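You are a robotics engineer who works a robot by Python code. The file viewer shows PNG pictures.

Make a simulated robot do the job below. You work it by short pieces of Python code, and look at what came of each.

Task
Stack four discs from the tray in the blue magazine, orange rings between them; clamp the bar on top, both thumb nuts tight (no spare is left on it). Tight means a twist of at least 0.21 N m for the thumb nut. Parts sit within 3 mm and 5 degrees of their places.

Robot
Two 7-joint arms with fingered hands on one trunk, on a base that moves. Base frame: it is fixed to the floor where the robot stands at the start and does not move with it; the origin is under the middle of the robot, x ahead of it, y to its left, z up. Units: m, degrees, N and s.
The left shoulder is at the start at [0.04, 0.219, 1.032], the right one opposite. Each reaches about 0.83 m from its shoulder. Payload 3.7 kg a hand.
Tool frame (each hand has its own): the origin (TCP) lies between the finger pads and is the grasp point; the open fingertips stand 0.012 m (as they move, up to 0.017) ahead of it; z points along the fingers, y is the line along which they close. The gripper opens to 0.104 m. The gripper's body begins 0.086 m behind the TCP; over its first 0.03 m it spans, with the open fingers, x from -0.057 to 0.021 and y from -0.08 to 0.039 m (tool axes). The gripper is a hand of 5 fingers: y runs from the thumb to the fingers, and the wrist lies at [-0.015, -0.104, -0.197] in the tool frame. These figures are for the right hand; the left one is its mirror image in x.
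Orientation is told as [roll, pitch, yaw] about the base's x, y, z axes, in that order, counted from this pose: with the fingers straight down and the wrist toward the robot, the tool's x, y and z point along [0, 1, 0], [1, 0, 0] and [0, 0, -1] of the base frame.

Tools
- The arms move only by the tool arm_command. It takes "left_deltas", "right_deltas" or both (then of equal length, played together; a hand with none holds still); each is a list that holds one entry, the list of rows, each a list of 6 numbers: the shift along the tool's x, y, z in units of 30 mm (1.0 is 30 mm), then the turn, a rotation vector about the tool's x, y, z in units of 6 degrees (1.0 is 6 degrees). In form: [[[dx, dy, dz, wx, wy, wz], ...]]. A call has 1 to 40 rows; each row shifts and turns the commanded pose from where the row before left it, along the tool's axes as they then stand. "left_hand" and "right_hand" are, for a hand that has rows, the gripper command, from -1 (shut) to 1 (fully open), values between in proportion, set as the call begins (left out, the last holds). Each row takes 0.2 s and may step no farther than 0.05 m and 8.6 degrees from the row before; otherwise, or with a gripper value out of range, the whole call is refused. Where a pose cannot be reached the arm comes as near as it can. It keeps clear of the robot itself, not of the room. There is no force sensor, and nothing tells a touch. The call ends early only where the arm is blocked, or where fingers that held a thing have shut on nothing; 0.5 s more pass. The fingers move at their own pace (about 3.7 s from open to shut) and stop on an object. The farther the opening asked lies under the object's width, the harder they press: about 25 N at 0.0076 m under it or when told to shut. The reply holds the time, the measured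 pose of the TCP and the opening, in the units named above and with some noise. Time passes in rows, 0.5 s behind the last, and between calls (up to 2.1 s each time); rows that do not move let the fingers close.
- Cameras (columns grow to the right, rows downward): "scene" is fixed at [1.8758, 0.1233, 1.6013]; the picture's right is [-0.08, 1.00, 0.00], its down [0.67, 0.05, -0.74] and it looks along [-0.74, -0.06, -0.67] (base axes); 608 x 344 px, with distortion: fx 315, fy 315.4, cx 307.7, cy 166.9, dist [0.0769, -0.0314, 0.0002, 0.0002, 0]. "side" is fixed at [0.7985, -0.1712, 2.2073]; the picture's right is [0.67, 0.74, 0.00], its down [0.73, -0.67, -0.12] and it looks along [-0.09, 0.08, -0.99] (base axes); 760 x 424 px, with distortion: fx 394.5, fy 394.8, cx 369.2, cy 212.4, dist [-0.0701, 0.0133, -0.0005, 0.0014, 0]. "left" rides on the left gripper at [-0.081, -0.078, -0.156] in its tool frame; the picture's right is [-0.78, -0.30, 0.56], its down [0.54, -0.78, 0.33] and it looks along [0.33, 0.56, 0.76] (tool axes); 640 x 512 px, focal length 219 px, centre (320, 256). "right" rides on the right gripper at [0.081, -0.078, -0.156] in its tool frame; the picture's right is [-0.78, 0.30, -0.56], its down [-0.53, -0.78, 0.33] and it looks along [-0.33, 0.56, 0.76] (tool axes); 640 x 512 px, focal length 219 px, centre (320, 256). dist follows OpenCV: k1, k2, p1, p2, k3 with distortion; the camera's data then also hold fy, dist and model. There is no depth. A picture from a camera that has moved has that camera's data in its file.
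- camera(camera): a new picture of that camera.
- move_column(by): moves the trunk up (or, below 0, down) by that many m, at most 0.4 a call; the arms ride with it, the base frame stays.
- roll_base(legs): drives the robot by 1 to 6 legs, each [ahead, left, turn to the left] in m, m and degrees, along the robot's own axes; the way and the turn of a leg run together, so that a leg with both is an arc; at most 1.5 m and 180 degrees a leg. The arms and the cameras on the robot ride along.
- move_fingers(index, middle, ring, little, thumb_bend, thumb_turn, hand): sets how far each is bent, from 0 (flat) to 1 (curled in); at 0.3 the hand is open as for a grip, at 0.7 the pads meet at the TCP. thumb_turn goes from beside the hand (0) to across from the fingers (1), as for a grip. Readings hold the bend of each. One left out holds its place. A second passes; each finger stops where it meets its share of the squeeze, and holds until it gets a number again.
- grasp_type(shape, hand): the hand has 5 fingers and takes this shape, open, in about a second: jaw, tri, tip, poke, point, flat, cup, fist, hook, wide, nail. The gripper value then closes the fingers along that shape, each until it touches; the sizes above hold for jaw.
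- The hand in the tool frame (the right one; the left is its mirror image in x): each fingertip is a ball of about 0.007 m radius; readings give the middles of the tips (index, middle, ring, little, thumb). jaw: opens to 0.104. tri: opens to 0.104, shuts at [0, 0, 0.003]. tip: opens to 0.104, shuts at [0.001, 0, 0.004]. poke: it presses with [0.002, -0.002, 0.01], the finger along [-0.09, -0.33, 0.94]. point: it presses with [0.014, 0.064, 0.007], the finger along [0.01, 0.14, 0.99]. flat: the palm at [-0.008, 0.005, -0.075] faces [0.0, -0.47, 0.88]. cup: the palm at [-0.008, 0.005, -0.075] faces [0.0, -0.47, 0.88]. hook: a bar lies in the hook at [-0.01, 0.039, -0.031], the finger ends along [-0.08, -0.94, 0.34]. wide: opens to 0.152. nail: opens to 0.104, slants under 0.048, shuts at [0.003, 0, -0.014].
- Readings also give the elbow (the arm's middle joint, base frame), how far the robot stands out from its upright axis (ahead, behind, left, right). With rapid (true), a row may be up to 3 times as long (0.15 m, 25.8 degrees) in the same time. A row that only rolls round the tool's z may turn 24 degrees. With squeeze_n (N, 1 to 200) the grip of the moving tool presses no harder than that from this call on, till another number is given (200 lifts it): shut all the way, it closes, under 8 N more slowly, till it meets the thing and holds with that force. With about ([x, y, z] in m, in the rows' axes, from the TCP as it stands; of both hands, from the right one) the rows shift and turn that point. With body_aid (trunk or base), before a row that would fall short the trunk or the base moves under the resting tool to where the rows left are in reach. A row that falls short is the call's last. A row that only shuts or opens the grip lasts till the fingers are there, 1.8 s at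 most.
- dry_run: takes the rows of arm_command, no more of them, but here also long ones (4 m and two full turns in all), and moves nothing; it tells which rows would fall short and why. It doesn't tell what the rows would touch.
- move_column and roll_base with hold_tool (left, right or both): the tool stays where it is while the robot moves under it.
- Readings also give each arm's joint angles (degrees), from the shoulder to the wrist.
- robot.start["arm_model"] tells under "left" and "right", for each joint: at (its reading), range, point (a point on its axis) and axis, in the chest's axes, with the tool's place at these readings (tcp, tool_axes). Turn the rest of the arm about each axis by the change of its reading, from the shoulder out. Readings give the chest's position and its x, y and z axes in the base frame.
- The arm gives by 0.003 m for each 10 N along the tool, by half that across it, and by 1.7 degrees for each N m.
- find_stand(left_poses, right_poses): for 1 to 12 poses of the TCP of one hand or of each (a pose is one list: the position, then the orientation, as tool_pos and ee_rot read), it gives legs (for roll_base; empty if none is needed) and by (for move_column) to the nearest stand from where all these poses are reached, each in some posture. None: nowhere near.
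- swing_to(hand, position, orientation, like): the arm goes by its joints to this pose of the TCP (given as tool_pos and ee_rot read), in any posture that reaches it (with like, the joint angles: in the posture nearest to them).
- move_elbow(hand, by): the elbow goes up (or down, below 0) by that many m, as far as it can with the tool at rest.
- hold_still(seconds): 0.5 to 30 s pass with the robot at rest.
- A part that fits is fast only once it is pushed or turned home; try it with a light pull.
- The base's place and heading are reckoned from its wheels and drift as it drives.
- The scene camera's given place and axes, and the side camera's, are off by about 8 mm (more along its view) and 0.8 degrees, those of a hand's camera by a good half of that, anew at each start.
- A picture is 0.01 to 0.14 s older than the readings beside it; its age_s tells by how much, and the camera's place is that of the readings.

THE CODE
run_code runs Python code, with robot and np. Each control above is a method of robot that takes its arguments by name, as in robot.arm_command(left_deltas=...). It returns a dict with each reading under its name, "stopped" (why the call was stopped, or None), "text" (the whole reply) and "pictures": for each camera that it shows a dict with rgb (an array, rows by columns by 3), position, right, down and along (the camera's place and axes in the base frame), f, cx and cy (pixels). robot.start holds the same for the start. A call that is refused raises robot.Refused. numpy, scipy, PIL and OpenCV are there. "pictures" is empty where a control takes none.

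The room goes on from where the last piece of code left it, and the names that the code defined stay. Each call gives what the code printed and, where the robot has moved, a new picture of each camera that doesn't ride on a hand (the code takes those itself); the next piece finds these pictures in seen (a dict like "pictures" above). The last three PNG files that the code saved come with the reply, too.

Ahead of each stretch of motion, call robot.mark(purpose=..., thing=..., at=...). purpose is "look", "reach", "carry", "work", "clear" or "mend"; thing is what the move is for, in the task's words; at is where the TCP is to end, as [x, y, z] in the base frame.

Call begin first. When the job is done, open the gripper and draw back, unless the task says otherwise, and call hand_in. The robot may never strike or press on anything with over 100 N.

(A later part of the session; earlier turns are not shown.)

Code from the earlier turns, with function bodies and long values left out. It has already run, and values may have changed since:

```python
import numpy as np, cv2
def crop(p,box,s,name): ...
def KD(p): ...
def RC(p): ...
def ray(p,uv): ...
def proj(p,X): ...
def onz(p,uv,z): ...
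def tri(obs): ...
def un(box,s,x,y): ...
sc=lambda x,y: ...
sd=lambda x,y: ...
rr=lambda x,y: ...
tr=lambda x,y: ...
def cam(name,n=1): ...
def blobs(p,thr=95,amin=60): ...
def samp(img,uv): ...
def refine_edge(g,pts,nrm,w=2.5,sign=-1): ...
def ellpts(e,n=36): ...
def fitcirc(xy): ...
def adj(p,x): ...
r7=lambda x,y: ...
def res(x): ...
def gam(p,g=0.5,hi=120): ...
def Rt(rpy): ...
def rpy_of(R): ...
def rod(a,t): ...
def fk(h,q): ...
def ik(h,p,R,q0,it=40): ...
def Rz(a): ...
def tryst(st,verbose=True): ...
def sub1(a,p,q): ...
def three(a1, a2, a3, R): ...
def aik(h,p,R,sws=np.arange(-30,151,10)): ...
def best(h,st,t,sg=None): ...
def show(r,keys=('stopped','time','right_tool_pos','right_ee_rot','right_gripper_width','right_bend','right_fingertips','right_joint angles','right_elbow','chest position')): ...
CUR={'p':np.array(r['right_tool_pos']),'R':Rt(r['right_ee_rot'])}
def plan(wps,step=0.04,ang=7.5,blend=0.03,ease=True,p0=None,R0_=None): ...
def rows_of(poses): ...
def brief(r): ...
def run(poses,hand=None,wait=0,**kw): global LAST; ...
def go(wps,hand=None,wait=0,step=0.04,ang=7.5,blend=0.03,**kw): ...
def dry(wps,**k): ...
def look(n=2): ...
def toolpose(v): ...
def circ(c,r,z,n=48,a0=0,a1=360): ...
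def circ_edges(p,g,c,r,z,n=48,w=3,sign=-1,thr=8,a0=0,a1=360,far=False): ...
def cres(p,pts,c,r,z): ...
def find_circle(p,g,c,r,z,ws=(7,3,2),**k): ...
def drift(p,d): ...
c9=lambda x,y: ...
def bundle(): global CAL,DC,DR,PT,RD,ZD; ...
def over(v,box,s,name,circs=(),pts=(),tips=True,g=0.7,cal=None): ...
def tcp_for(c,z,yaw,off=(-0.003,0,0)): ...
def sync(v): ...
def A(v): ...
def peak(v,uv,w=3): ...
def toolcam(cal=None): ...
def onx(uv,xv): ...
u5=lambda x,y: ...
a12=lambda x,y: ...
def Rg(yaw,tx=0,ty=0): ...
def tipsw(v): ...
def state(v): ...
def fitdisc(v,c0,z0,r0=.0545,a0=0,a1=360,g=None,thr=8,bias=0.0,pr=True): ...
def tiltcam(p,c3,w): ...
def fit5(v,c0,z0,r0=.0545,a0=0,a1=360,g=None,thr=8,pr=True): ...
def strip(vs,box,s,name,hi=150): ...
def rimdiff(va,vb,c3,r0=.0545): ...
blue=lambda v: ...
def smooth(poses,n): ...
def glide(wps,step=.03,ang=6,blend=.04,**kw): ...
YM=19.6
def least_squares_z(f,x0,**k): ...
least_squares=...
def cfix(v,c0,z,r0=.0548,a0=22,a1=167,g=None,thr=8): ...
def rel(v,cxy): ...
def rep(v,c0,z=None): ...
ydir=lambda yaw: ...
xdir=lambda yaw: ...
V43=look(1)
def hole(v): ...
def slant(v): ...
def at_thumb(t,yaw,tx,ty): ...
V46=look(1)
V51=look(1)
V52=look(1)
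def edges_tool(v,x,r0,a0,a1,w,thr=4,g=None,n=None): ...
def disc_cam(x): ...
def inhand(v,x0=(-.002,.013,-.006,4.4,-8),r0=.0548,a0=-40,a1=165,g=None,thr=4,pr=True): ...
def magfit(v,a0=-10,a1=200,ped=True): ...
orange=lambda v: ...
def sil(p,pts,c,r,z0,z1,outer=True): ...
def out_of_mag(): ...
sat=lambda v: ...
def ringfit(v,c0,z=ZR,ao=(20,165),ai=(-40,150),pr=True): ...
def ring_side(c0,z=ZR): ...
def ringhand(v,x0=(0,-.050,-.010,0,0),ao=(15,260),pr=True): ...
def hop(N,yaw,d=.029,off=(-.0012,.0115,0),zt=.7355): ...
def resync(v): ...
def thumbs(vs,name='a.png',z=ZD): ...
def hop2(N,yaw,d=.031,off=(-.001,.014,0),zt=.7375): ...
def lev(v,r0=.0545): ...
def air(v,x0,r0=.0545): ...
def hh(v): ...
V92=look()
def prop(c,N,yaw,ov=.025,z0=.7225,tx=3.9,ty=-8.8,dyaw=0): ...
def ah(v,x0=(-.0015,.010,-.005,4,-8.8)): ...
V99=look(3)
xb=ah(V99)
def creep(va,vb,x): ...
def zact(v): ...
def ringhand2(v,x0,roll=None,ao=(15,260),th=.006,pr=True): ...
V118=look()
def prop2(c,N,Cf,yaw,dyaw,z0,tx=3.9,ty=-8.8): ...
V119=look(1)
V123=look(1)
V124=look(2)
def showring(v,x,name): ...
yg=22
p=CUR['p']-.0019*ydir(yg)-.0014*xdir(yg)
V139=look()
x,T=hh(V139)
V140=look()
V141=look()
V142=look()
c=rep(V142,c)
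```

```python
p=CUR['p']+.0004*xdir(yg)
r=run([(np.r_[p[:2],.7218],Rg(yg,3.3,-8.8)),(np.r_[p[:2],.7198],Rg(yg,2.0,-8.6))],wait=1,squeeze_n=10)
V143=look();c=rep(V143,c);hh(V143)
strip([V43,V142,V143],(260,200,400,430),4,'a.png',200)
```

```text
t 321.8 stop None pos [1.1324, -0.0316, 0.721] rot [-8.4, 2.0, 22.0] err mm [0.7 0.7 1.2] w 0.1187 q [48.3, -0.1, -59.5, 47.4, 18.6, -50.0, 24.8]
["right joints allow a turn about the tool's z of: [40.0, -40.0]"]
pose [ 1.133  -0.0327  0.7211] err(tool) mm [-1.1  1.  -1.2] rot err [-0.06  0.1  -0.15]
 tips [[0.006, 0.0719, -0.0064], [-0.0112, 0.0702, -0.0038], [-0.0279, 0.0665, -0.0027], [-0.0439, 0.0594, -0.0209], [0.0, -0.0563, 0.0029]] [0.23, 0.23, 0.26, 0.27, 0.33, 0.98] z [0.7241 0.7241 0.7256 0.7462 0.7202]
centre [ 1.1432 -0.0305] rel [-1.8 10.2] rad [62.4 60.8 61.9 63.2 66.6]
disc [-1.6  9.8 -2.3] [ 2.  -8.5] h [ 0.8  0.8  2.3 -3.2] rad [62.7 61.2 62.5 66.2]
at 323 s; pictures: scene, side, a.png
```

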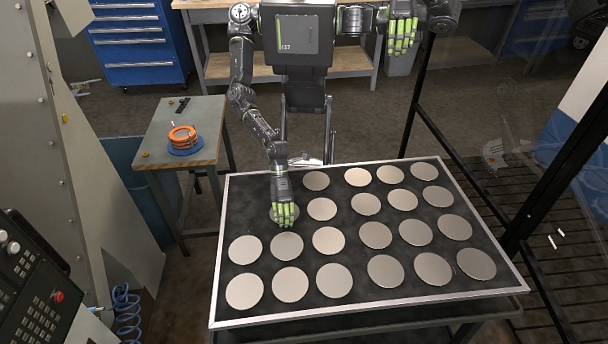

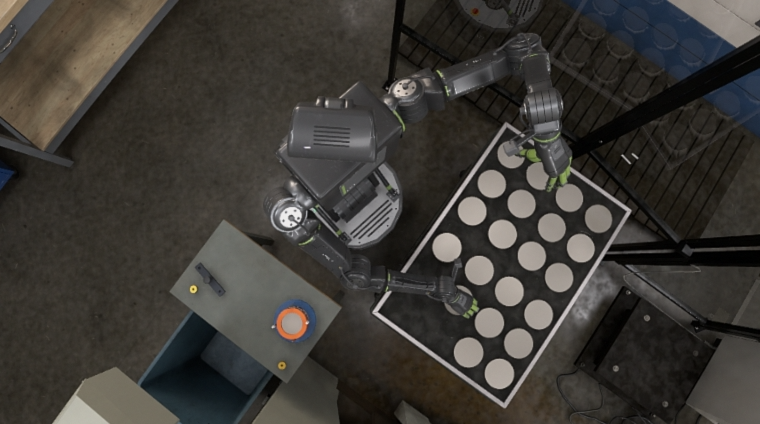

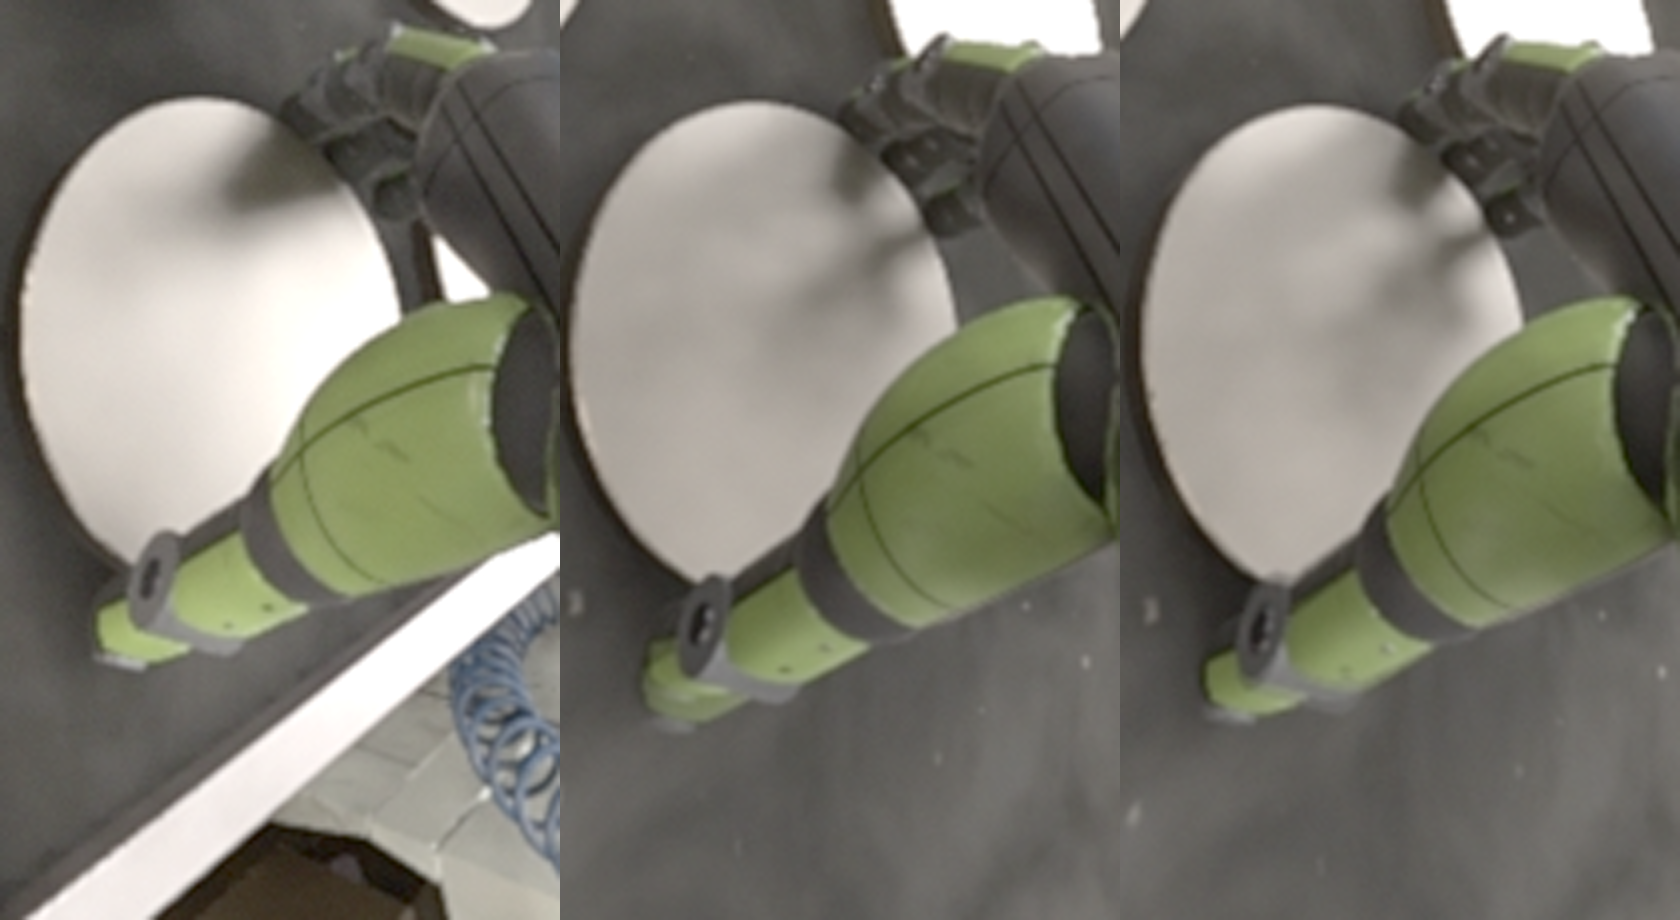

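```python
p=CUR['p'].copy()
r=run([(np.r_[p[:2],.7168],Rg(yg,2.7,-8.6))],wait=1)
V144=look();c=rep(V144,c);hh(V144)
strip([V43,V143,V144],(260,200,400,430),4,'a.png',200)
```

```text
t 325.3 stop None pos [1.1347, -0.0292, 0.7198] rot [-8.4, 2.8, 22.1] err mm [3.  3.1 3. ] w 0.1221 q [49.0, -1.0, -59.4, 45.4, 19.6, -50.0, 23.6]
["right joints allow a turn about the tool's z of: [40.0, -30.0]"]
pose [ 1.1328 -0.031   0.7221] err(tool) mm [-0.   1.2 -5.4] rot err [ 0.06  0.07 -0.27]
 tips [[0.0062, 0.0694, -0.0046], [-0.0113, 0.0689, -0.0029], [-0.0284, 0.0667, -0.0035], [-0.0434, 0.0619, -0.0224], [-0.0015, -0.0517, 0.003]] [0.25, 0.25, 0.26, 0.24, 0.32, 0.99] z [0.7223 0.7233 0.7265 0.7476 0.7219]
centre [ 1.1422 -0.03  ] rel [-2.6  9.1] rad [61.2 60.5 63.1 65.6 60.8]
disc [-2.2  8.  -2.3] [ 2.8 -8.5] h [-2.  -1.1  2.2 -2.5] rad [62.  61.6 64.3 59.9]
at 325 s; pictures: scene, side, a.png
```

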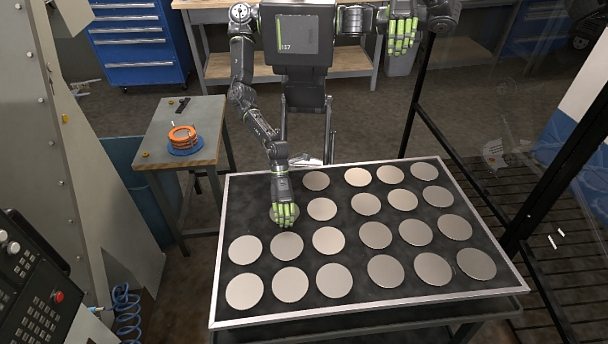

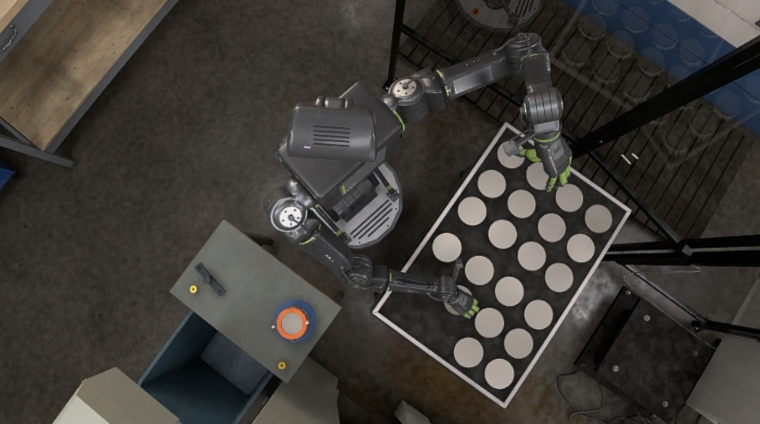

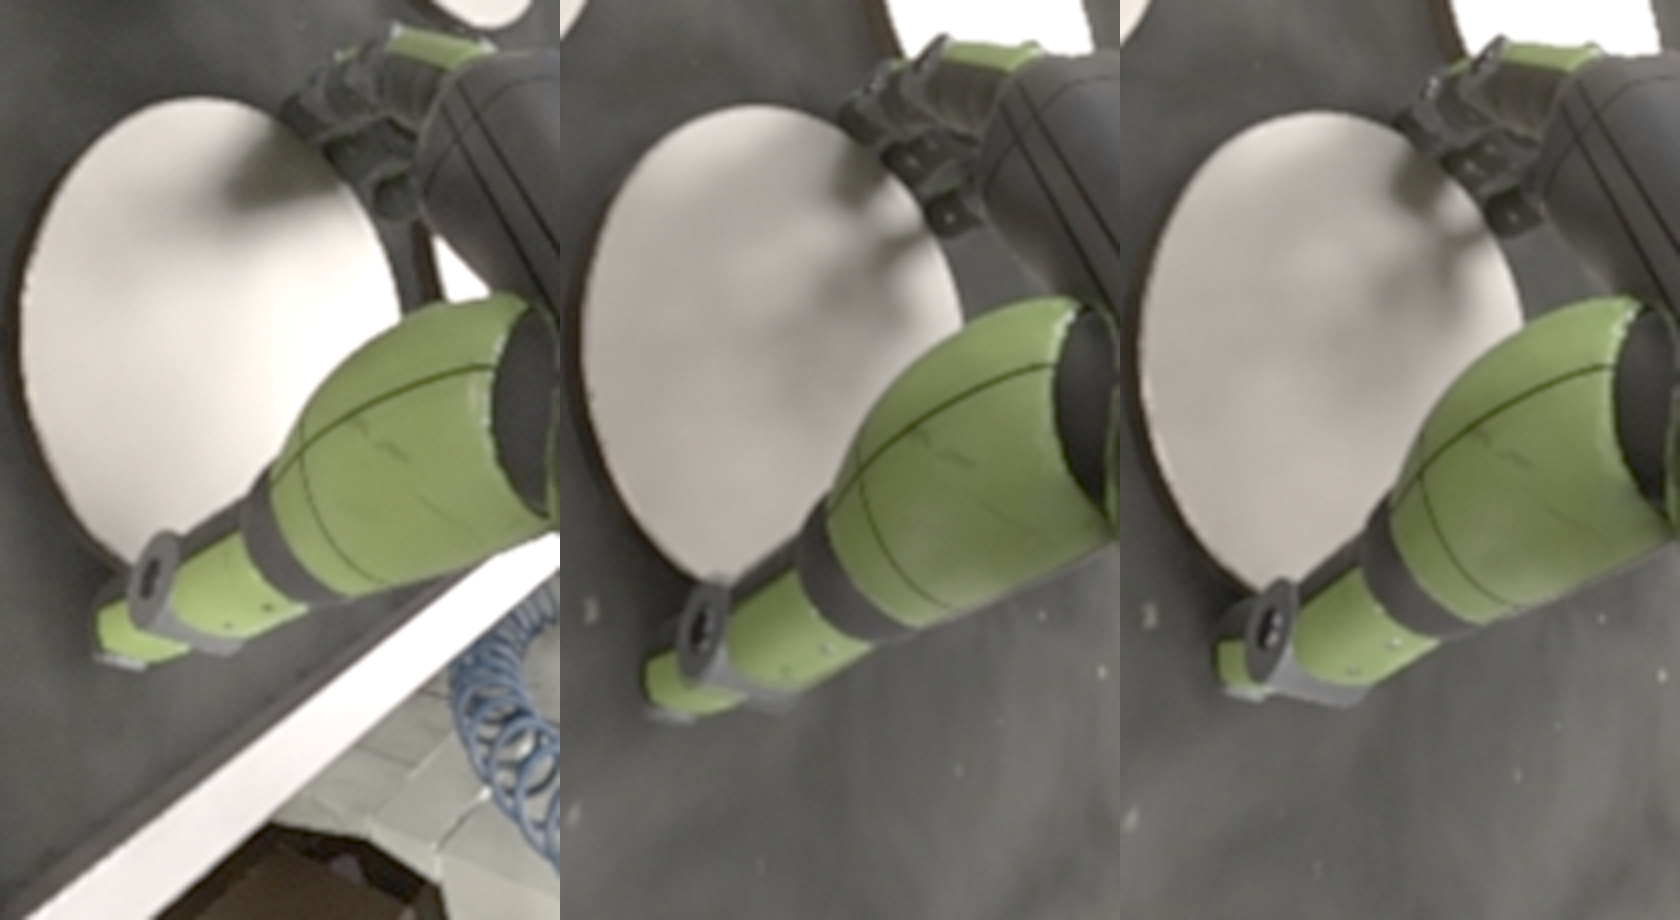

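```python
p=CUR['p']-.0006*xdir(yg)-.0005*ydir(yg)
r=run([(np.r_[p[:2],.7155],Rg(yg,4.2,-8.5))])
r=run([],wait=1,squeeze_n=25)
V145=look();c=rep(V145,c);hh(V145);print(zact(V145))
strip([V46,V118,V145],(260,200,400,430),4,'a.png',200)
```

```text
t 326.0 stop None pos [1.1349, -0.029, 0.7196] rot [-8.5, 3.4, 21.9] err mm [3.4 4.  4.1] w 0.1229 q [50.4, -1.3, -61.7, 43.8, 21.9, -49.6, 24.3]
["right joints allow a turn about the tool's z of: [40.0, -30.0]"]
t 326.6 stop None pos [1.1345, -0.029, 0.7202] rot [-8.5, 3.4, 21.8] err mm [3.  4.  4.7] w 0.1218 q [50.4, -1.3, -61.7, 43.9, 21.8, -49.7, 24.4]
["right joints allow a turn about the tool's z of: [40.0, -30.0]"]
pose [ 1.1336 -0.0302  0.7223] err(tool) mm [ 0.8  2.6 -7.1] rot err [-0.74  0.08 -0.1 ]
 tips [[0.0048, 0.0673, -0.0046], [-0.0119, 0.0688, -0.0019], [-0.0282, 0.0642, -0.0032], [-0.0413, 0.0614, -0.0214], [-0.0005, -0.0501, 0.0038]] [0.26, 0.25, 0.27, 0.25, 0.32, 0.99] z [0.7221 0.7217 0.7257 0.7457 0.7216]
centre [ 1.143  -0.0294] rel [-2.7  9. ] rad [59.  60.5 60.8 64.3 59.3]
disc [-2.4  8.3 -1.7] [ 3.5 -8.4] h [-1.8 -2.1  1.9 -2.2] rad [59.5 61.2 61.6 58.6]
0.7212389747414754
at 327 s; pictures: scene, side, a.png
```

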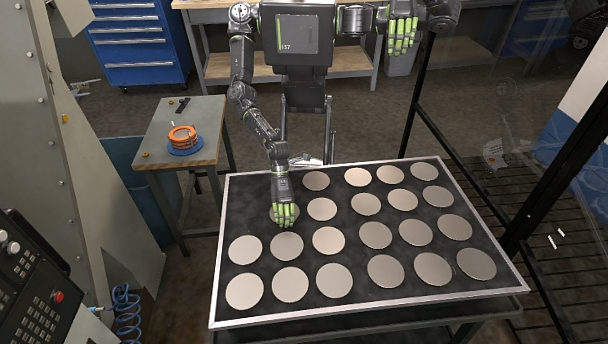

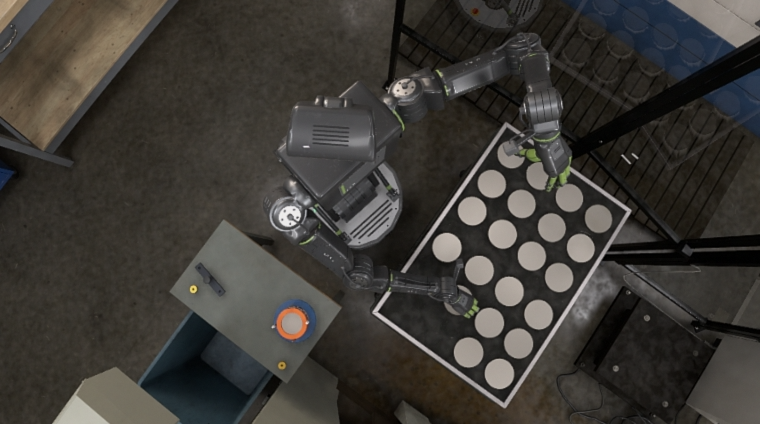

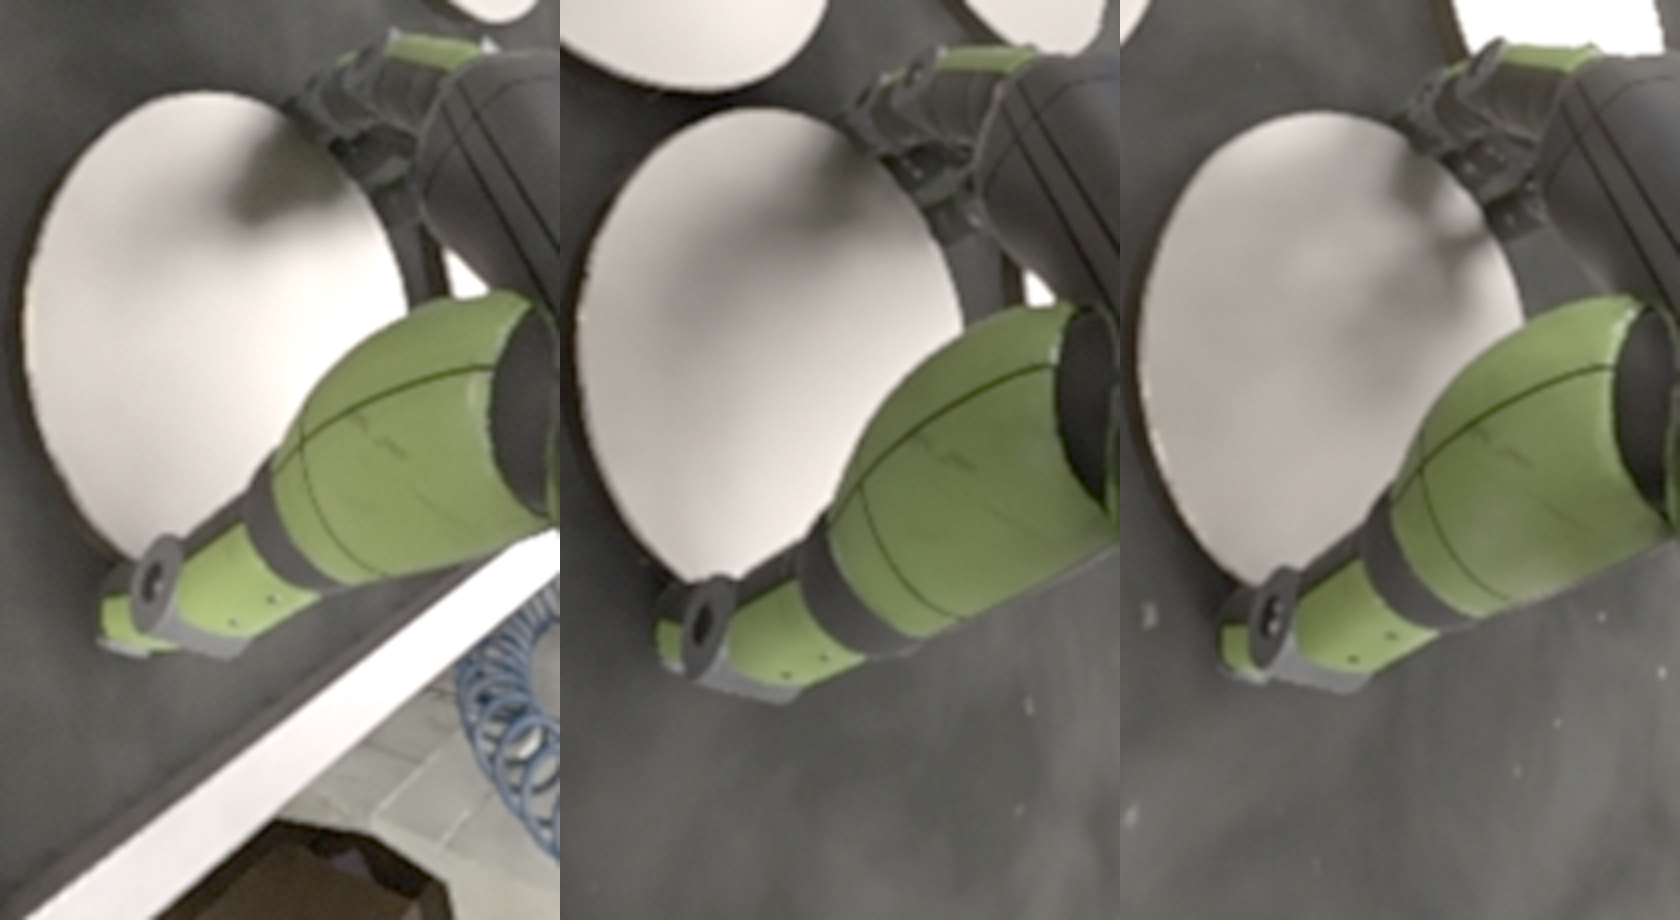

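```python
N=np.array([1.1166,.1042])
pose0,S=prop2(np.array([1.1430,-.0295]),N,N-.084*ydir(103)[:2],yg,-2,.7222,3.7,-8.5);print(S)
def pose(*a):
    p,R=pose0(*a);return p+[.0012,.0015,0],R
P=[pose(*a) for a in[(-.003,0,0),(.002,1,0),(.008,4.8,.005),(.012,7,.018),(.012,7,.035),(.011,6.9,S-.004),(.0055,6.4,S)]]
t=robot.dry_run(right_deltas=[rows_of(P+[pose(-.005,6.3,S)])])['text'];print(t)
assert t.startswith('every')
robot.mark(purpose='carry',thing='disc',at=list(map(float,P[-1][0])))
r=run(P)
V146=look(1);x=ah(V146,(-.0015,.010,-.001,4,-8.8))
strip([V145,V146,V119],(250,200,400,410),4,'a.png',200)
```

```text
0.05239309531411605
every row is in reach
right fingertips at the last pose, as now bent (base frame): [[1.187, 0.05, 0.717], [1.194, 0.035, 0.717], [1.195, 0.017, 0.717], [1.197, 0.004, 0.737], [1.078, 0.003, 0.715]]
t 328.4 stop None pos [1.1254, 0.0211, 0.728] rot [-1.9, 2.7, 20.1] err mm [0.3 0.8 0.4] w 0.1188 q [53.3, -5.2, -67.2, 40.4, 28.2, -47.1, 31.3]
["right joints allow a turn about the tool's z of: [30.0, -20.0]"]
pose [1.1258 0.0214 0.7301] err(tool) mm [ 0.7  0.8 -2.5] rot err [-0.27  0.16  0.01]
 tips [[0.0074, 0.0677, -0.0048], [-0.0119, 0.0697, -0.0008], [-0.0282, 0.0642, -0.0032], [-0.0413, 0.0614, -0.0214], [-0.001, -0.0485, 0.0037]] [0.26, 0.25, 0.28, 0.24, 0.32, 0.98] z [0.7315 0.7281 0.7313 0.75   0.7286]
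disc [-2.3  7.9 -1.2] [ 3.8 -9.9] h [-2.1 -2.8  2.7 -1.3] rad [60.7 62.5 62.  56.6]
at 328 s; pictures: scene, side, a.png
```

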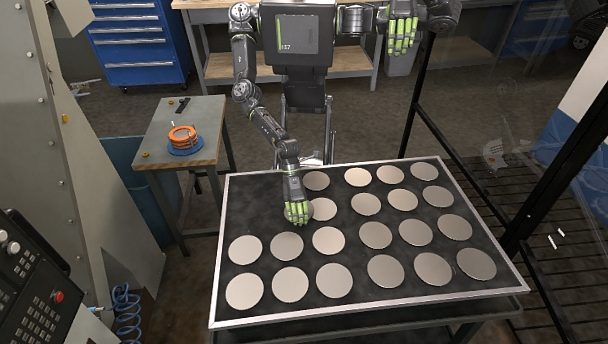

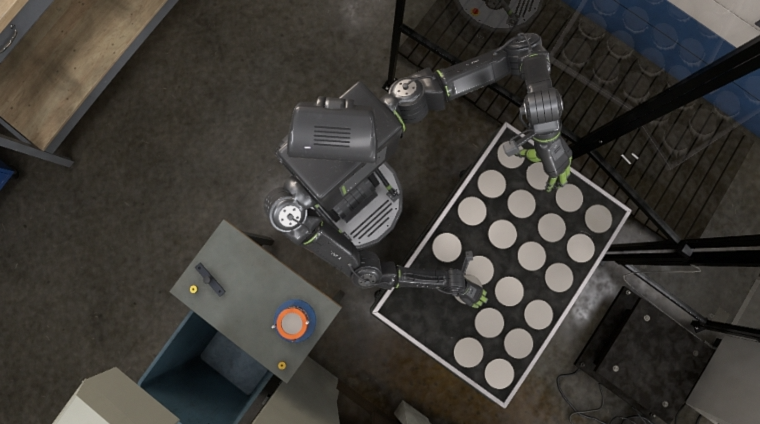

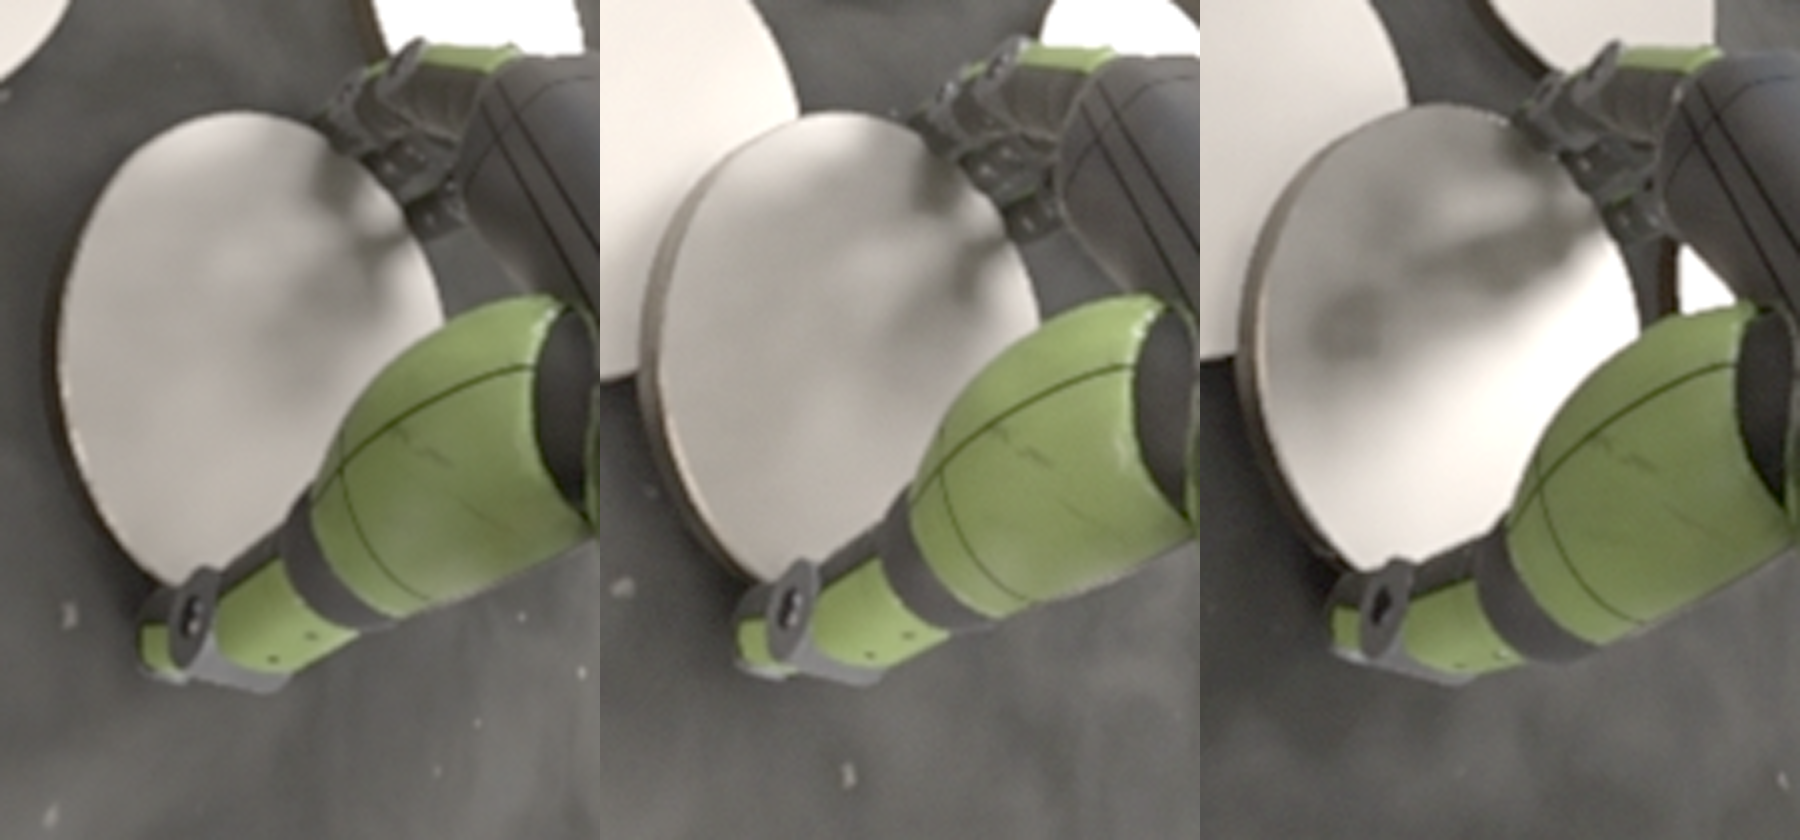

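```python
robot.mark(purpose='reach',thing='disc',at=list(map(float,pose(0,6.3,S)[0])))
b_=-.001*ydir(20)-.0005*xdir(20)
r=run([pose(.0045,6.4,S)]+[(p+b_,R) for p,R in(pose(.0015,6.3,S),pose(-.002,6.2,S))],squeeze_n=1)
V147=look(1);ah(V147)
r=run([],wait=1,squeeze_n=25)
V148=look(1);ah(V148)
strip([V123,V147,V148],(250,200,400,410),4,'a.png',200)
```

```text
t 329.8 stop None pos [1.1248, 0.0213, 0.7222] rot [-2.4, 2.5, 20.2] err mm [0.4 1.8 2.1] w 0.1149 q [55.1, -5.0, -74.1, 39.0, 32.0, -44.6, 34.5]
["right joints allow a turn about the tool's z of: [30.0, -20.0]"]
pose [1.1263 0.0226 0.722 ] err(tool) mm [ 2.1  2.8 -2.1] rot err [-0.58 -0.06 -0.12]
 tips [[0.0058, 0.0712, -0.004], [-0.0119, 0.0697, -0.0008], [-0.0281, 0.065, -0.0026], [-0.043, 0.0613, -0.021], [-0.001, -0.0551, 0.0034]] [0.23, 0.24, 0.26, 0.25, 0.33, 0.98] z [0.7229 0.7205 0.7231 0.7423 0.721 ]
disc [-4.5 10.3 -2.3] [ 5.5 -9.5] h [-5.9 -6.  -1.1  0.1] rad [61.5 59.6 59.6 65.7]
t 330.7 stop None pos [1.1245, 0.0211, 0.7223] rot [-2.4, 2.3, 20.3] err mm [0.1 1.6 2.2] w 0.116 q [55.1, -5.0, -74.1, 39.0, 31.9, -44.6, 34.5]
["right joints allow a turn about the tool's z of: [30.0, -20.0]"]
pose [1.1261 0.0219 0.7235] err(tool) mm [ 1.4  2.2 -3.6] rot err [-0.6  -0.11 -0.14]
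 tips [[0.007, 0.069, -0.0043], [-0.0114, 0.0683, -0.0013], [-0.0286, 0.0638, -0.0031], [-0.043, 0.0613, -0.021], [0.0, -0.0498, 0.0041]] [0.25, 0.25, 0.27, 0.25, 0.33, 0.98] z [0.7247 0.7225 0.7253 0.7438 0.7215]
disc [-3.7  9.  -4.7] [ 4.5 -9.5] h [-6.9 -6.7 -1.8 -4.7] rad [60.6 59.6 60.3 59.3]
at 331 s; pictures: scene, side, a.png
```

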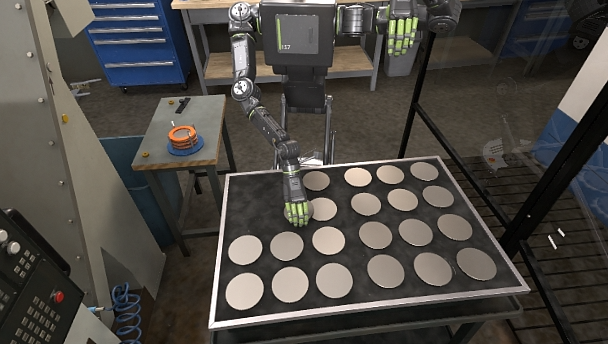

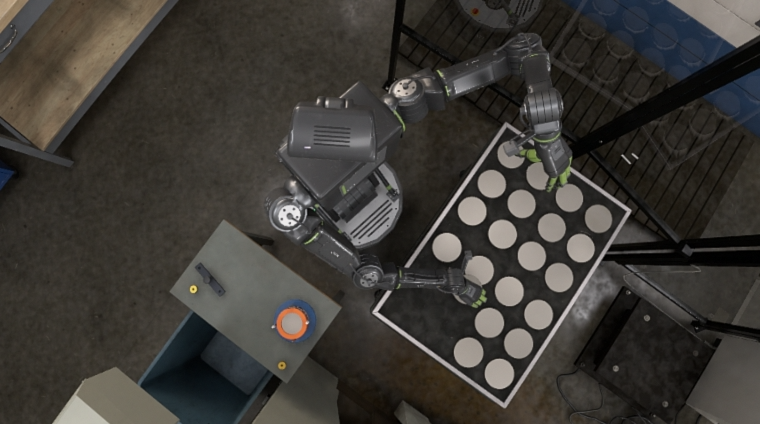

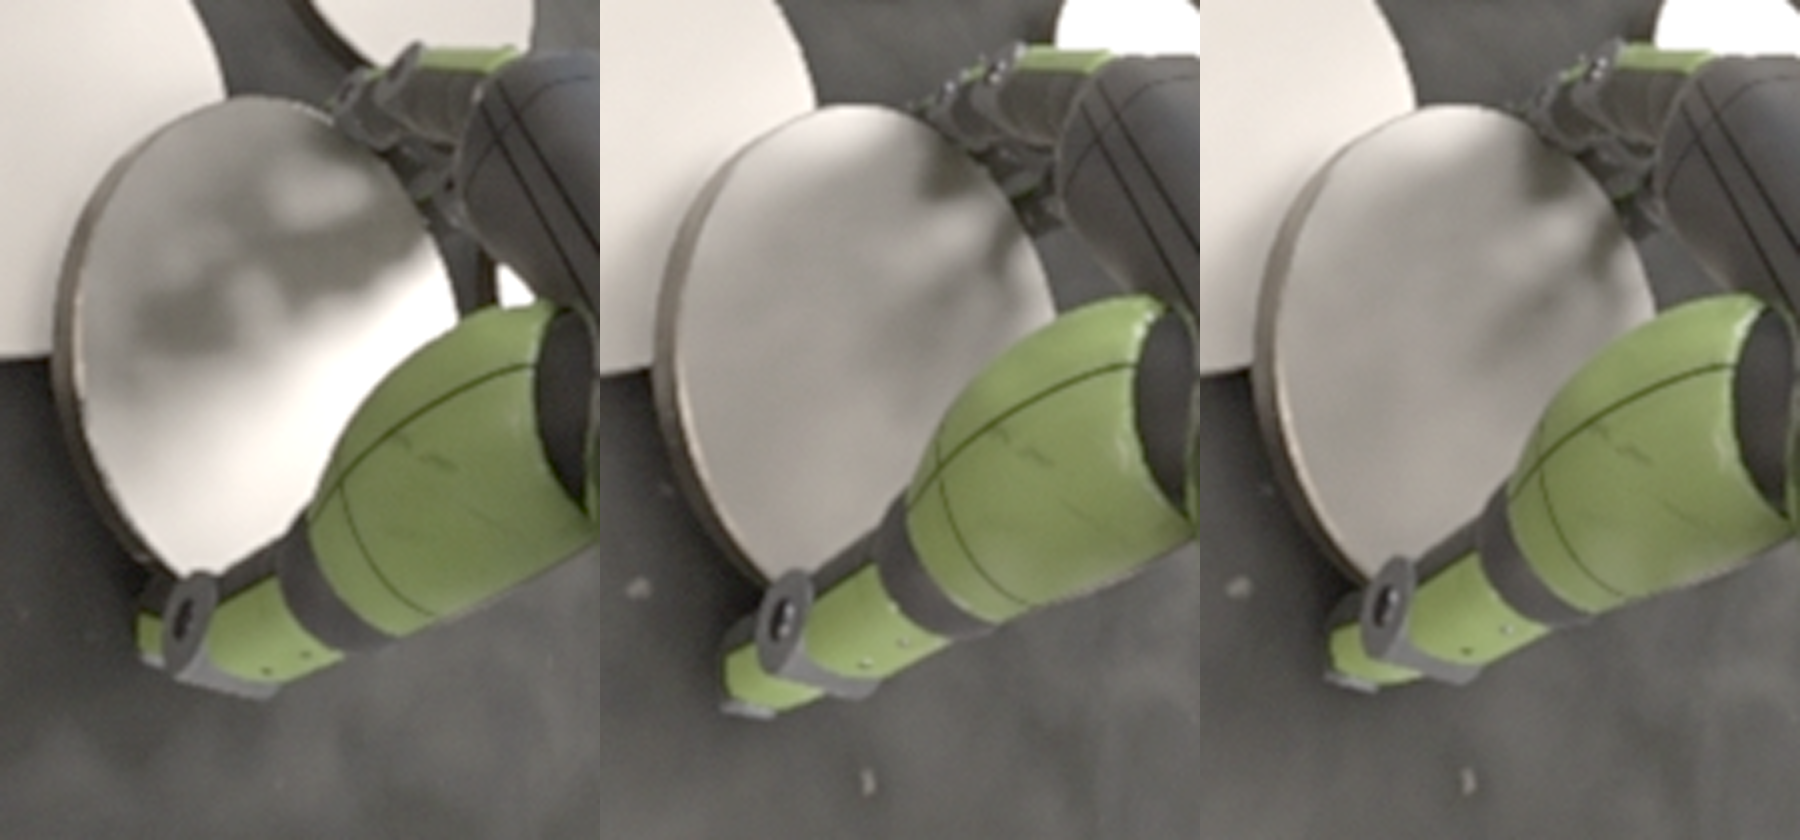

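```python
V149=look(1)
r=run([],hand=-1,wait=2,squeeze_n=200)
V150=look(1);ah(V150)
strip([V51,V149,V150],(250,200,400,410),4,'a.png',200)
```

```text
t 331.2 stop None pos [1.1243, 0.021, 0.7222] rot [-2.4, 2.6, 20.3] err mm [-0.1  1.5  2.1] w 0.1167 q [55.0, -4.9, -74.0, 39.2, 31.9, -44.8, 34.4]
["right joints allow a turn about the tool's z of: [30.0, -20.0]"]
pose [1.1259 0.0218 0.7234] err(tool) mm [ 1.4  2.  -3.4] rot err [-0.51 -0.11 -0.2 ]
 tips [[0.007, 0.069, -0.0043], [-0.011, 0.0678, -0.0023], [-0.0286, 0.0638, -0.0031], [-0.043, 0.0613, -0.021], [0.0, -0.0498, 0.0041]] [0.25, 0.25, 0.28, 0.25, 0.33, 0.98] z [0.7245 0.7233 0.725  0.7436 0.7214]
disc [-4.3 10.  -3.2] [  5.6 -10. ] h [-6.6 -5.3 -1.1 -2. ] rad [59.7 58.  59.  60.4]
at 331 s; pictures: scene, side, a.png
```

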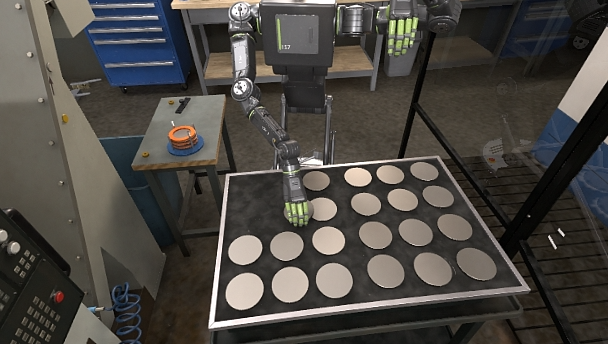

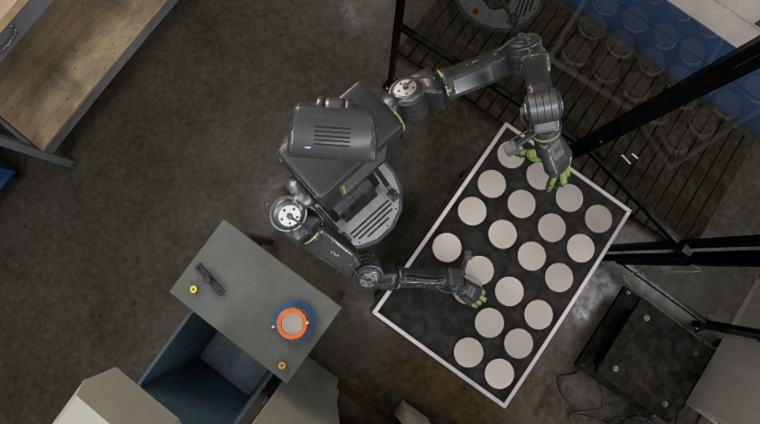

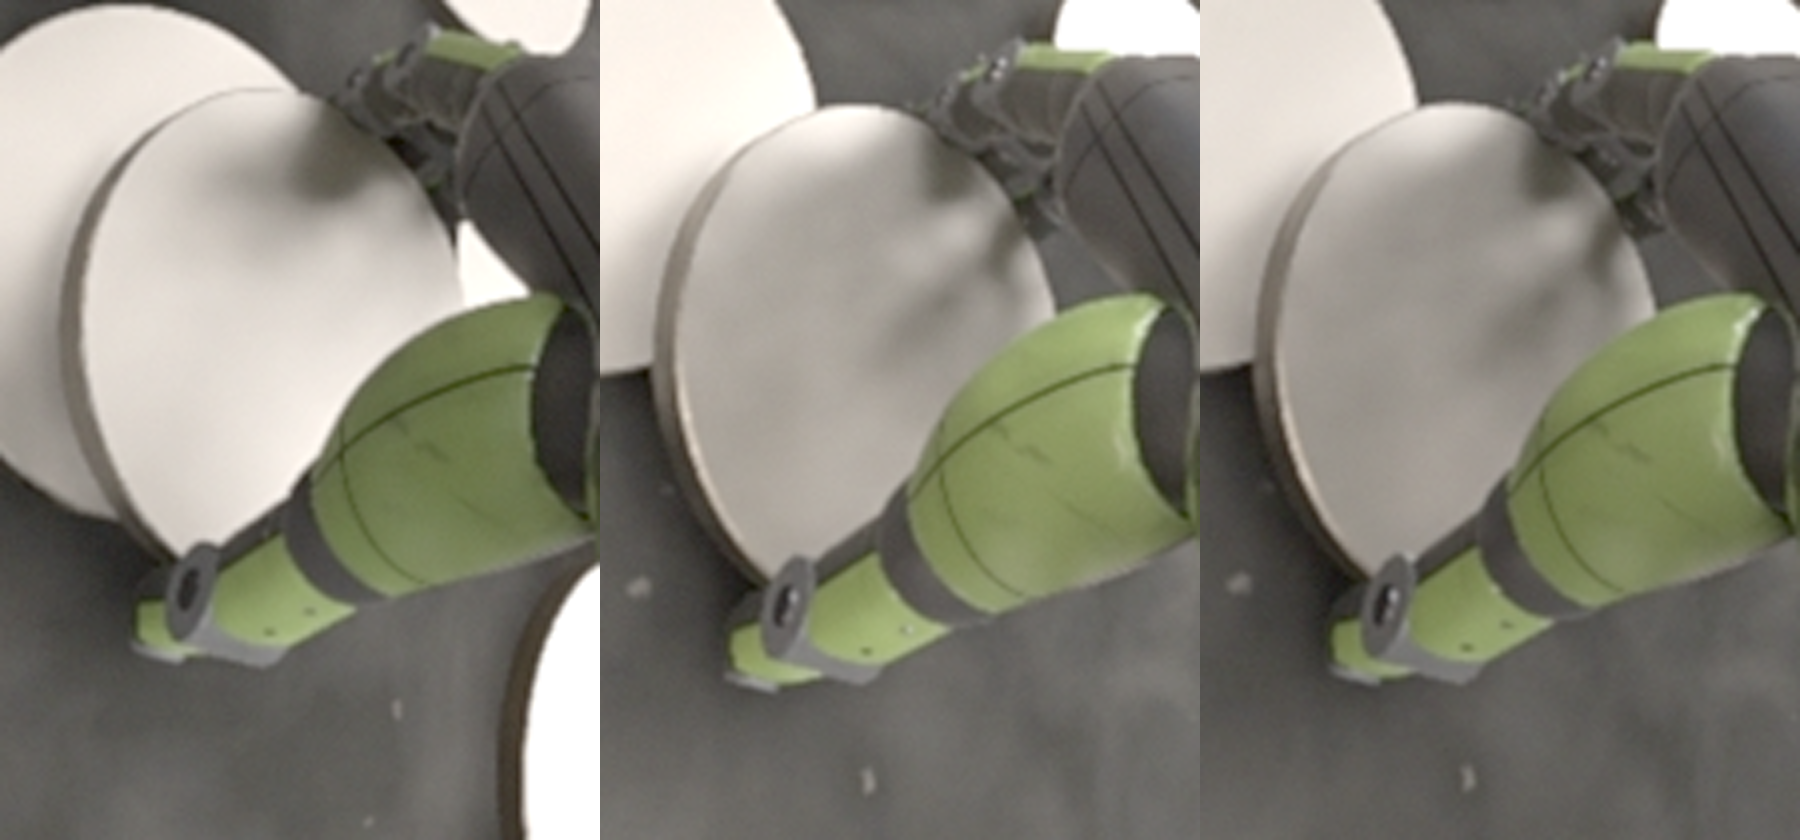

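```python
robot.mark(purpose='carry',thing='disc',at=[.78,-.528,.791])
r=glide([(CUR['p']+[0,-.003,.02],Rg(20,3.2,-5.5),.008),(np.array([1.035,-.16,.748]),Rg(20,4.2,-9.3),.026)],blend=.015)
V151=look(2);x151=ah(V151);creep(V150,V151,x151)
strip([V150,V151,V52],(250,200,400,410),4,'a.png',200)
```

```text
t 334.5 stop None pos [1.0349, -0.159, 0.7473] rot [-9.2, 4.3, 19.7] err mm [-0.1  1.  -0.7] w 0.1157 q [50.1, 33.7, -78.8, 91.7, 26.7, -60.1, 45.3]
["right joints allow a turn about the tool's z of: [130.0, -110.0]"]
pose [ 1.0346 -0.1589  0.7478] err(tool) mm [1.2 0.  0. ] rot err [ 0.12  0.16 -0.09]
 tips [[0.0068, 0.0677, -0.0027], [-0.0115, 0.0666, -0.0003], [-0.0277, 0.0634, -0.0021], [-0.043, 0.0613, -0.021], [-0.0005, -0.0509, 0.0045]] [0.26, 0.26, 0.28, 0.25, 0.32, 0.98] z [0.7443 0.7449 0.7495 0.7707 0.7473]
disc [-2.3  6.1 -8.2] [  2.  -10.5] h [ -9.2  -8.2  -3.3 -10.8] rad [61.8 61.2 62.9 57.4]
edge shift px [-1.34 -0.88  0.82  0.79]
at 334 s; pictures: scene, side, a.png
```

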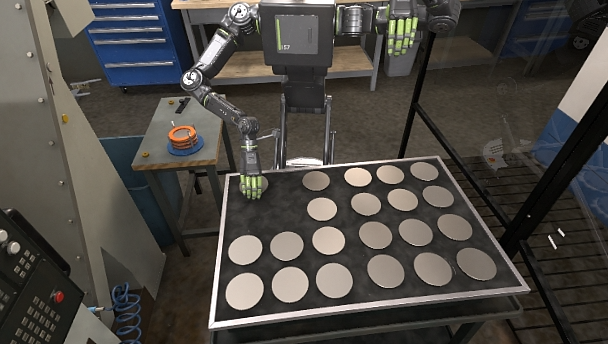

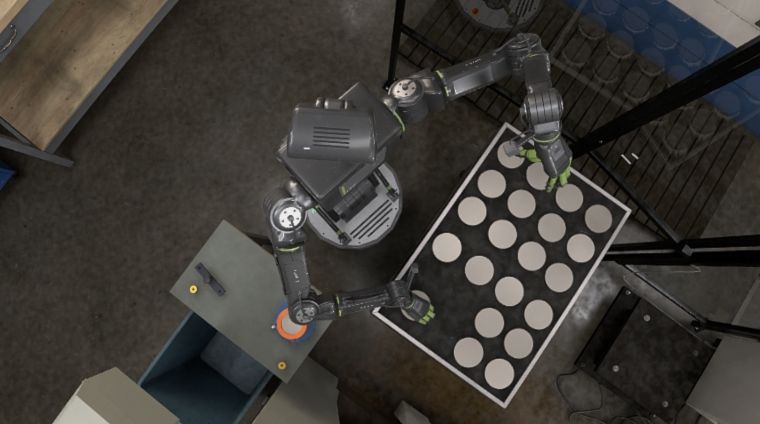

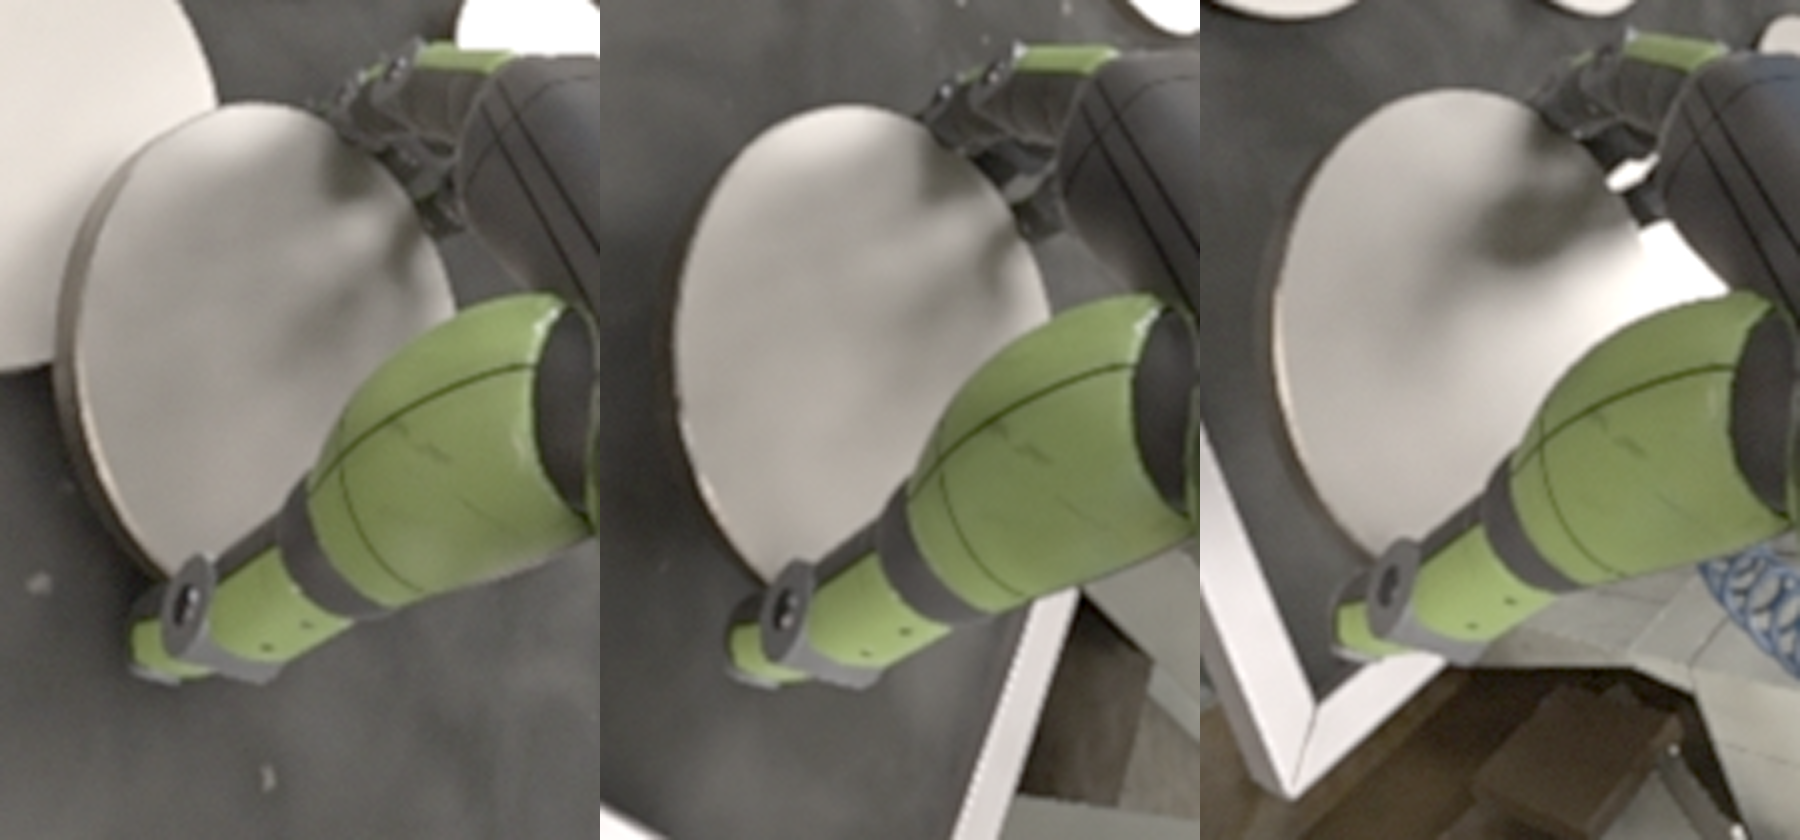

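```python
V151b=look(3)
r=robot.hold_still(seconds=1.0);LAST=r;brief(r);print(r['right_elbow'])
V152=look(3);creep(V151b,V152,x151)
def lev2(v,x0,tilt):
    x=np.r_[x0[:3],tilt]
    for w in(4,2,2):
        pts=edges_tool(v,x,.0548,-75,160,w,6)
        s=least_squares(lambda y:cres(disc_cam(np.r_[y,tilt]),pts,np.zeros(2),.0545,0),x[:3],x_scale=.001,loss='cauchy',f_scale=.3);x=np.r_[s.x,tilt]
    print((x[:3]*1e3).round(1));return x
lev2(V99,xb,(4.4,-9.7));lev2(V124,xb,(4.4,-9.7));lev2(V152,[-.003,.008,-.005],(3.7,-9.7))
H=np.array([.7797,-.5284,.836])+.0027*ydir(YM)+.0008*xdir(YM)
w=[(np.array([.885,-.385,.842]),Rg(20,4,-9.5),.03),(H,Rg(YM,3.9,-9.6),.03)];dry(w)
```

```text
t 335.5 stop None pos [1.0346, -0.1589, 0.7472] rot [-9.1, 4.2, 19.7] err mm [-0.4  1.1 -0.8] w 0.1157 q [49.9, 33.8, -78.9, 91.9, 26.2, -60.1, 45.6]
[0.7754, -0.4092, 1.0197]
edge shift px [-0.02 -0.04  0.01  0.05]
[-1.4 10.9 -4.8]
[-1.6 10.  -5.8]
[-3.1  8.8 -4.2]
every row is in reach
right fingertips at the last pose, as now bent (base frame): [[0.844, -0.497, 0.831], [0.849, -0.514, 0.832], [0.851, -0.531, 0.836], [0.854, -0.542, 0.857], [0.734, -0.544, 0.833]]
at 335 s; pictures: scene, side
```

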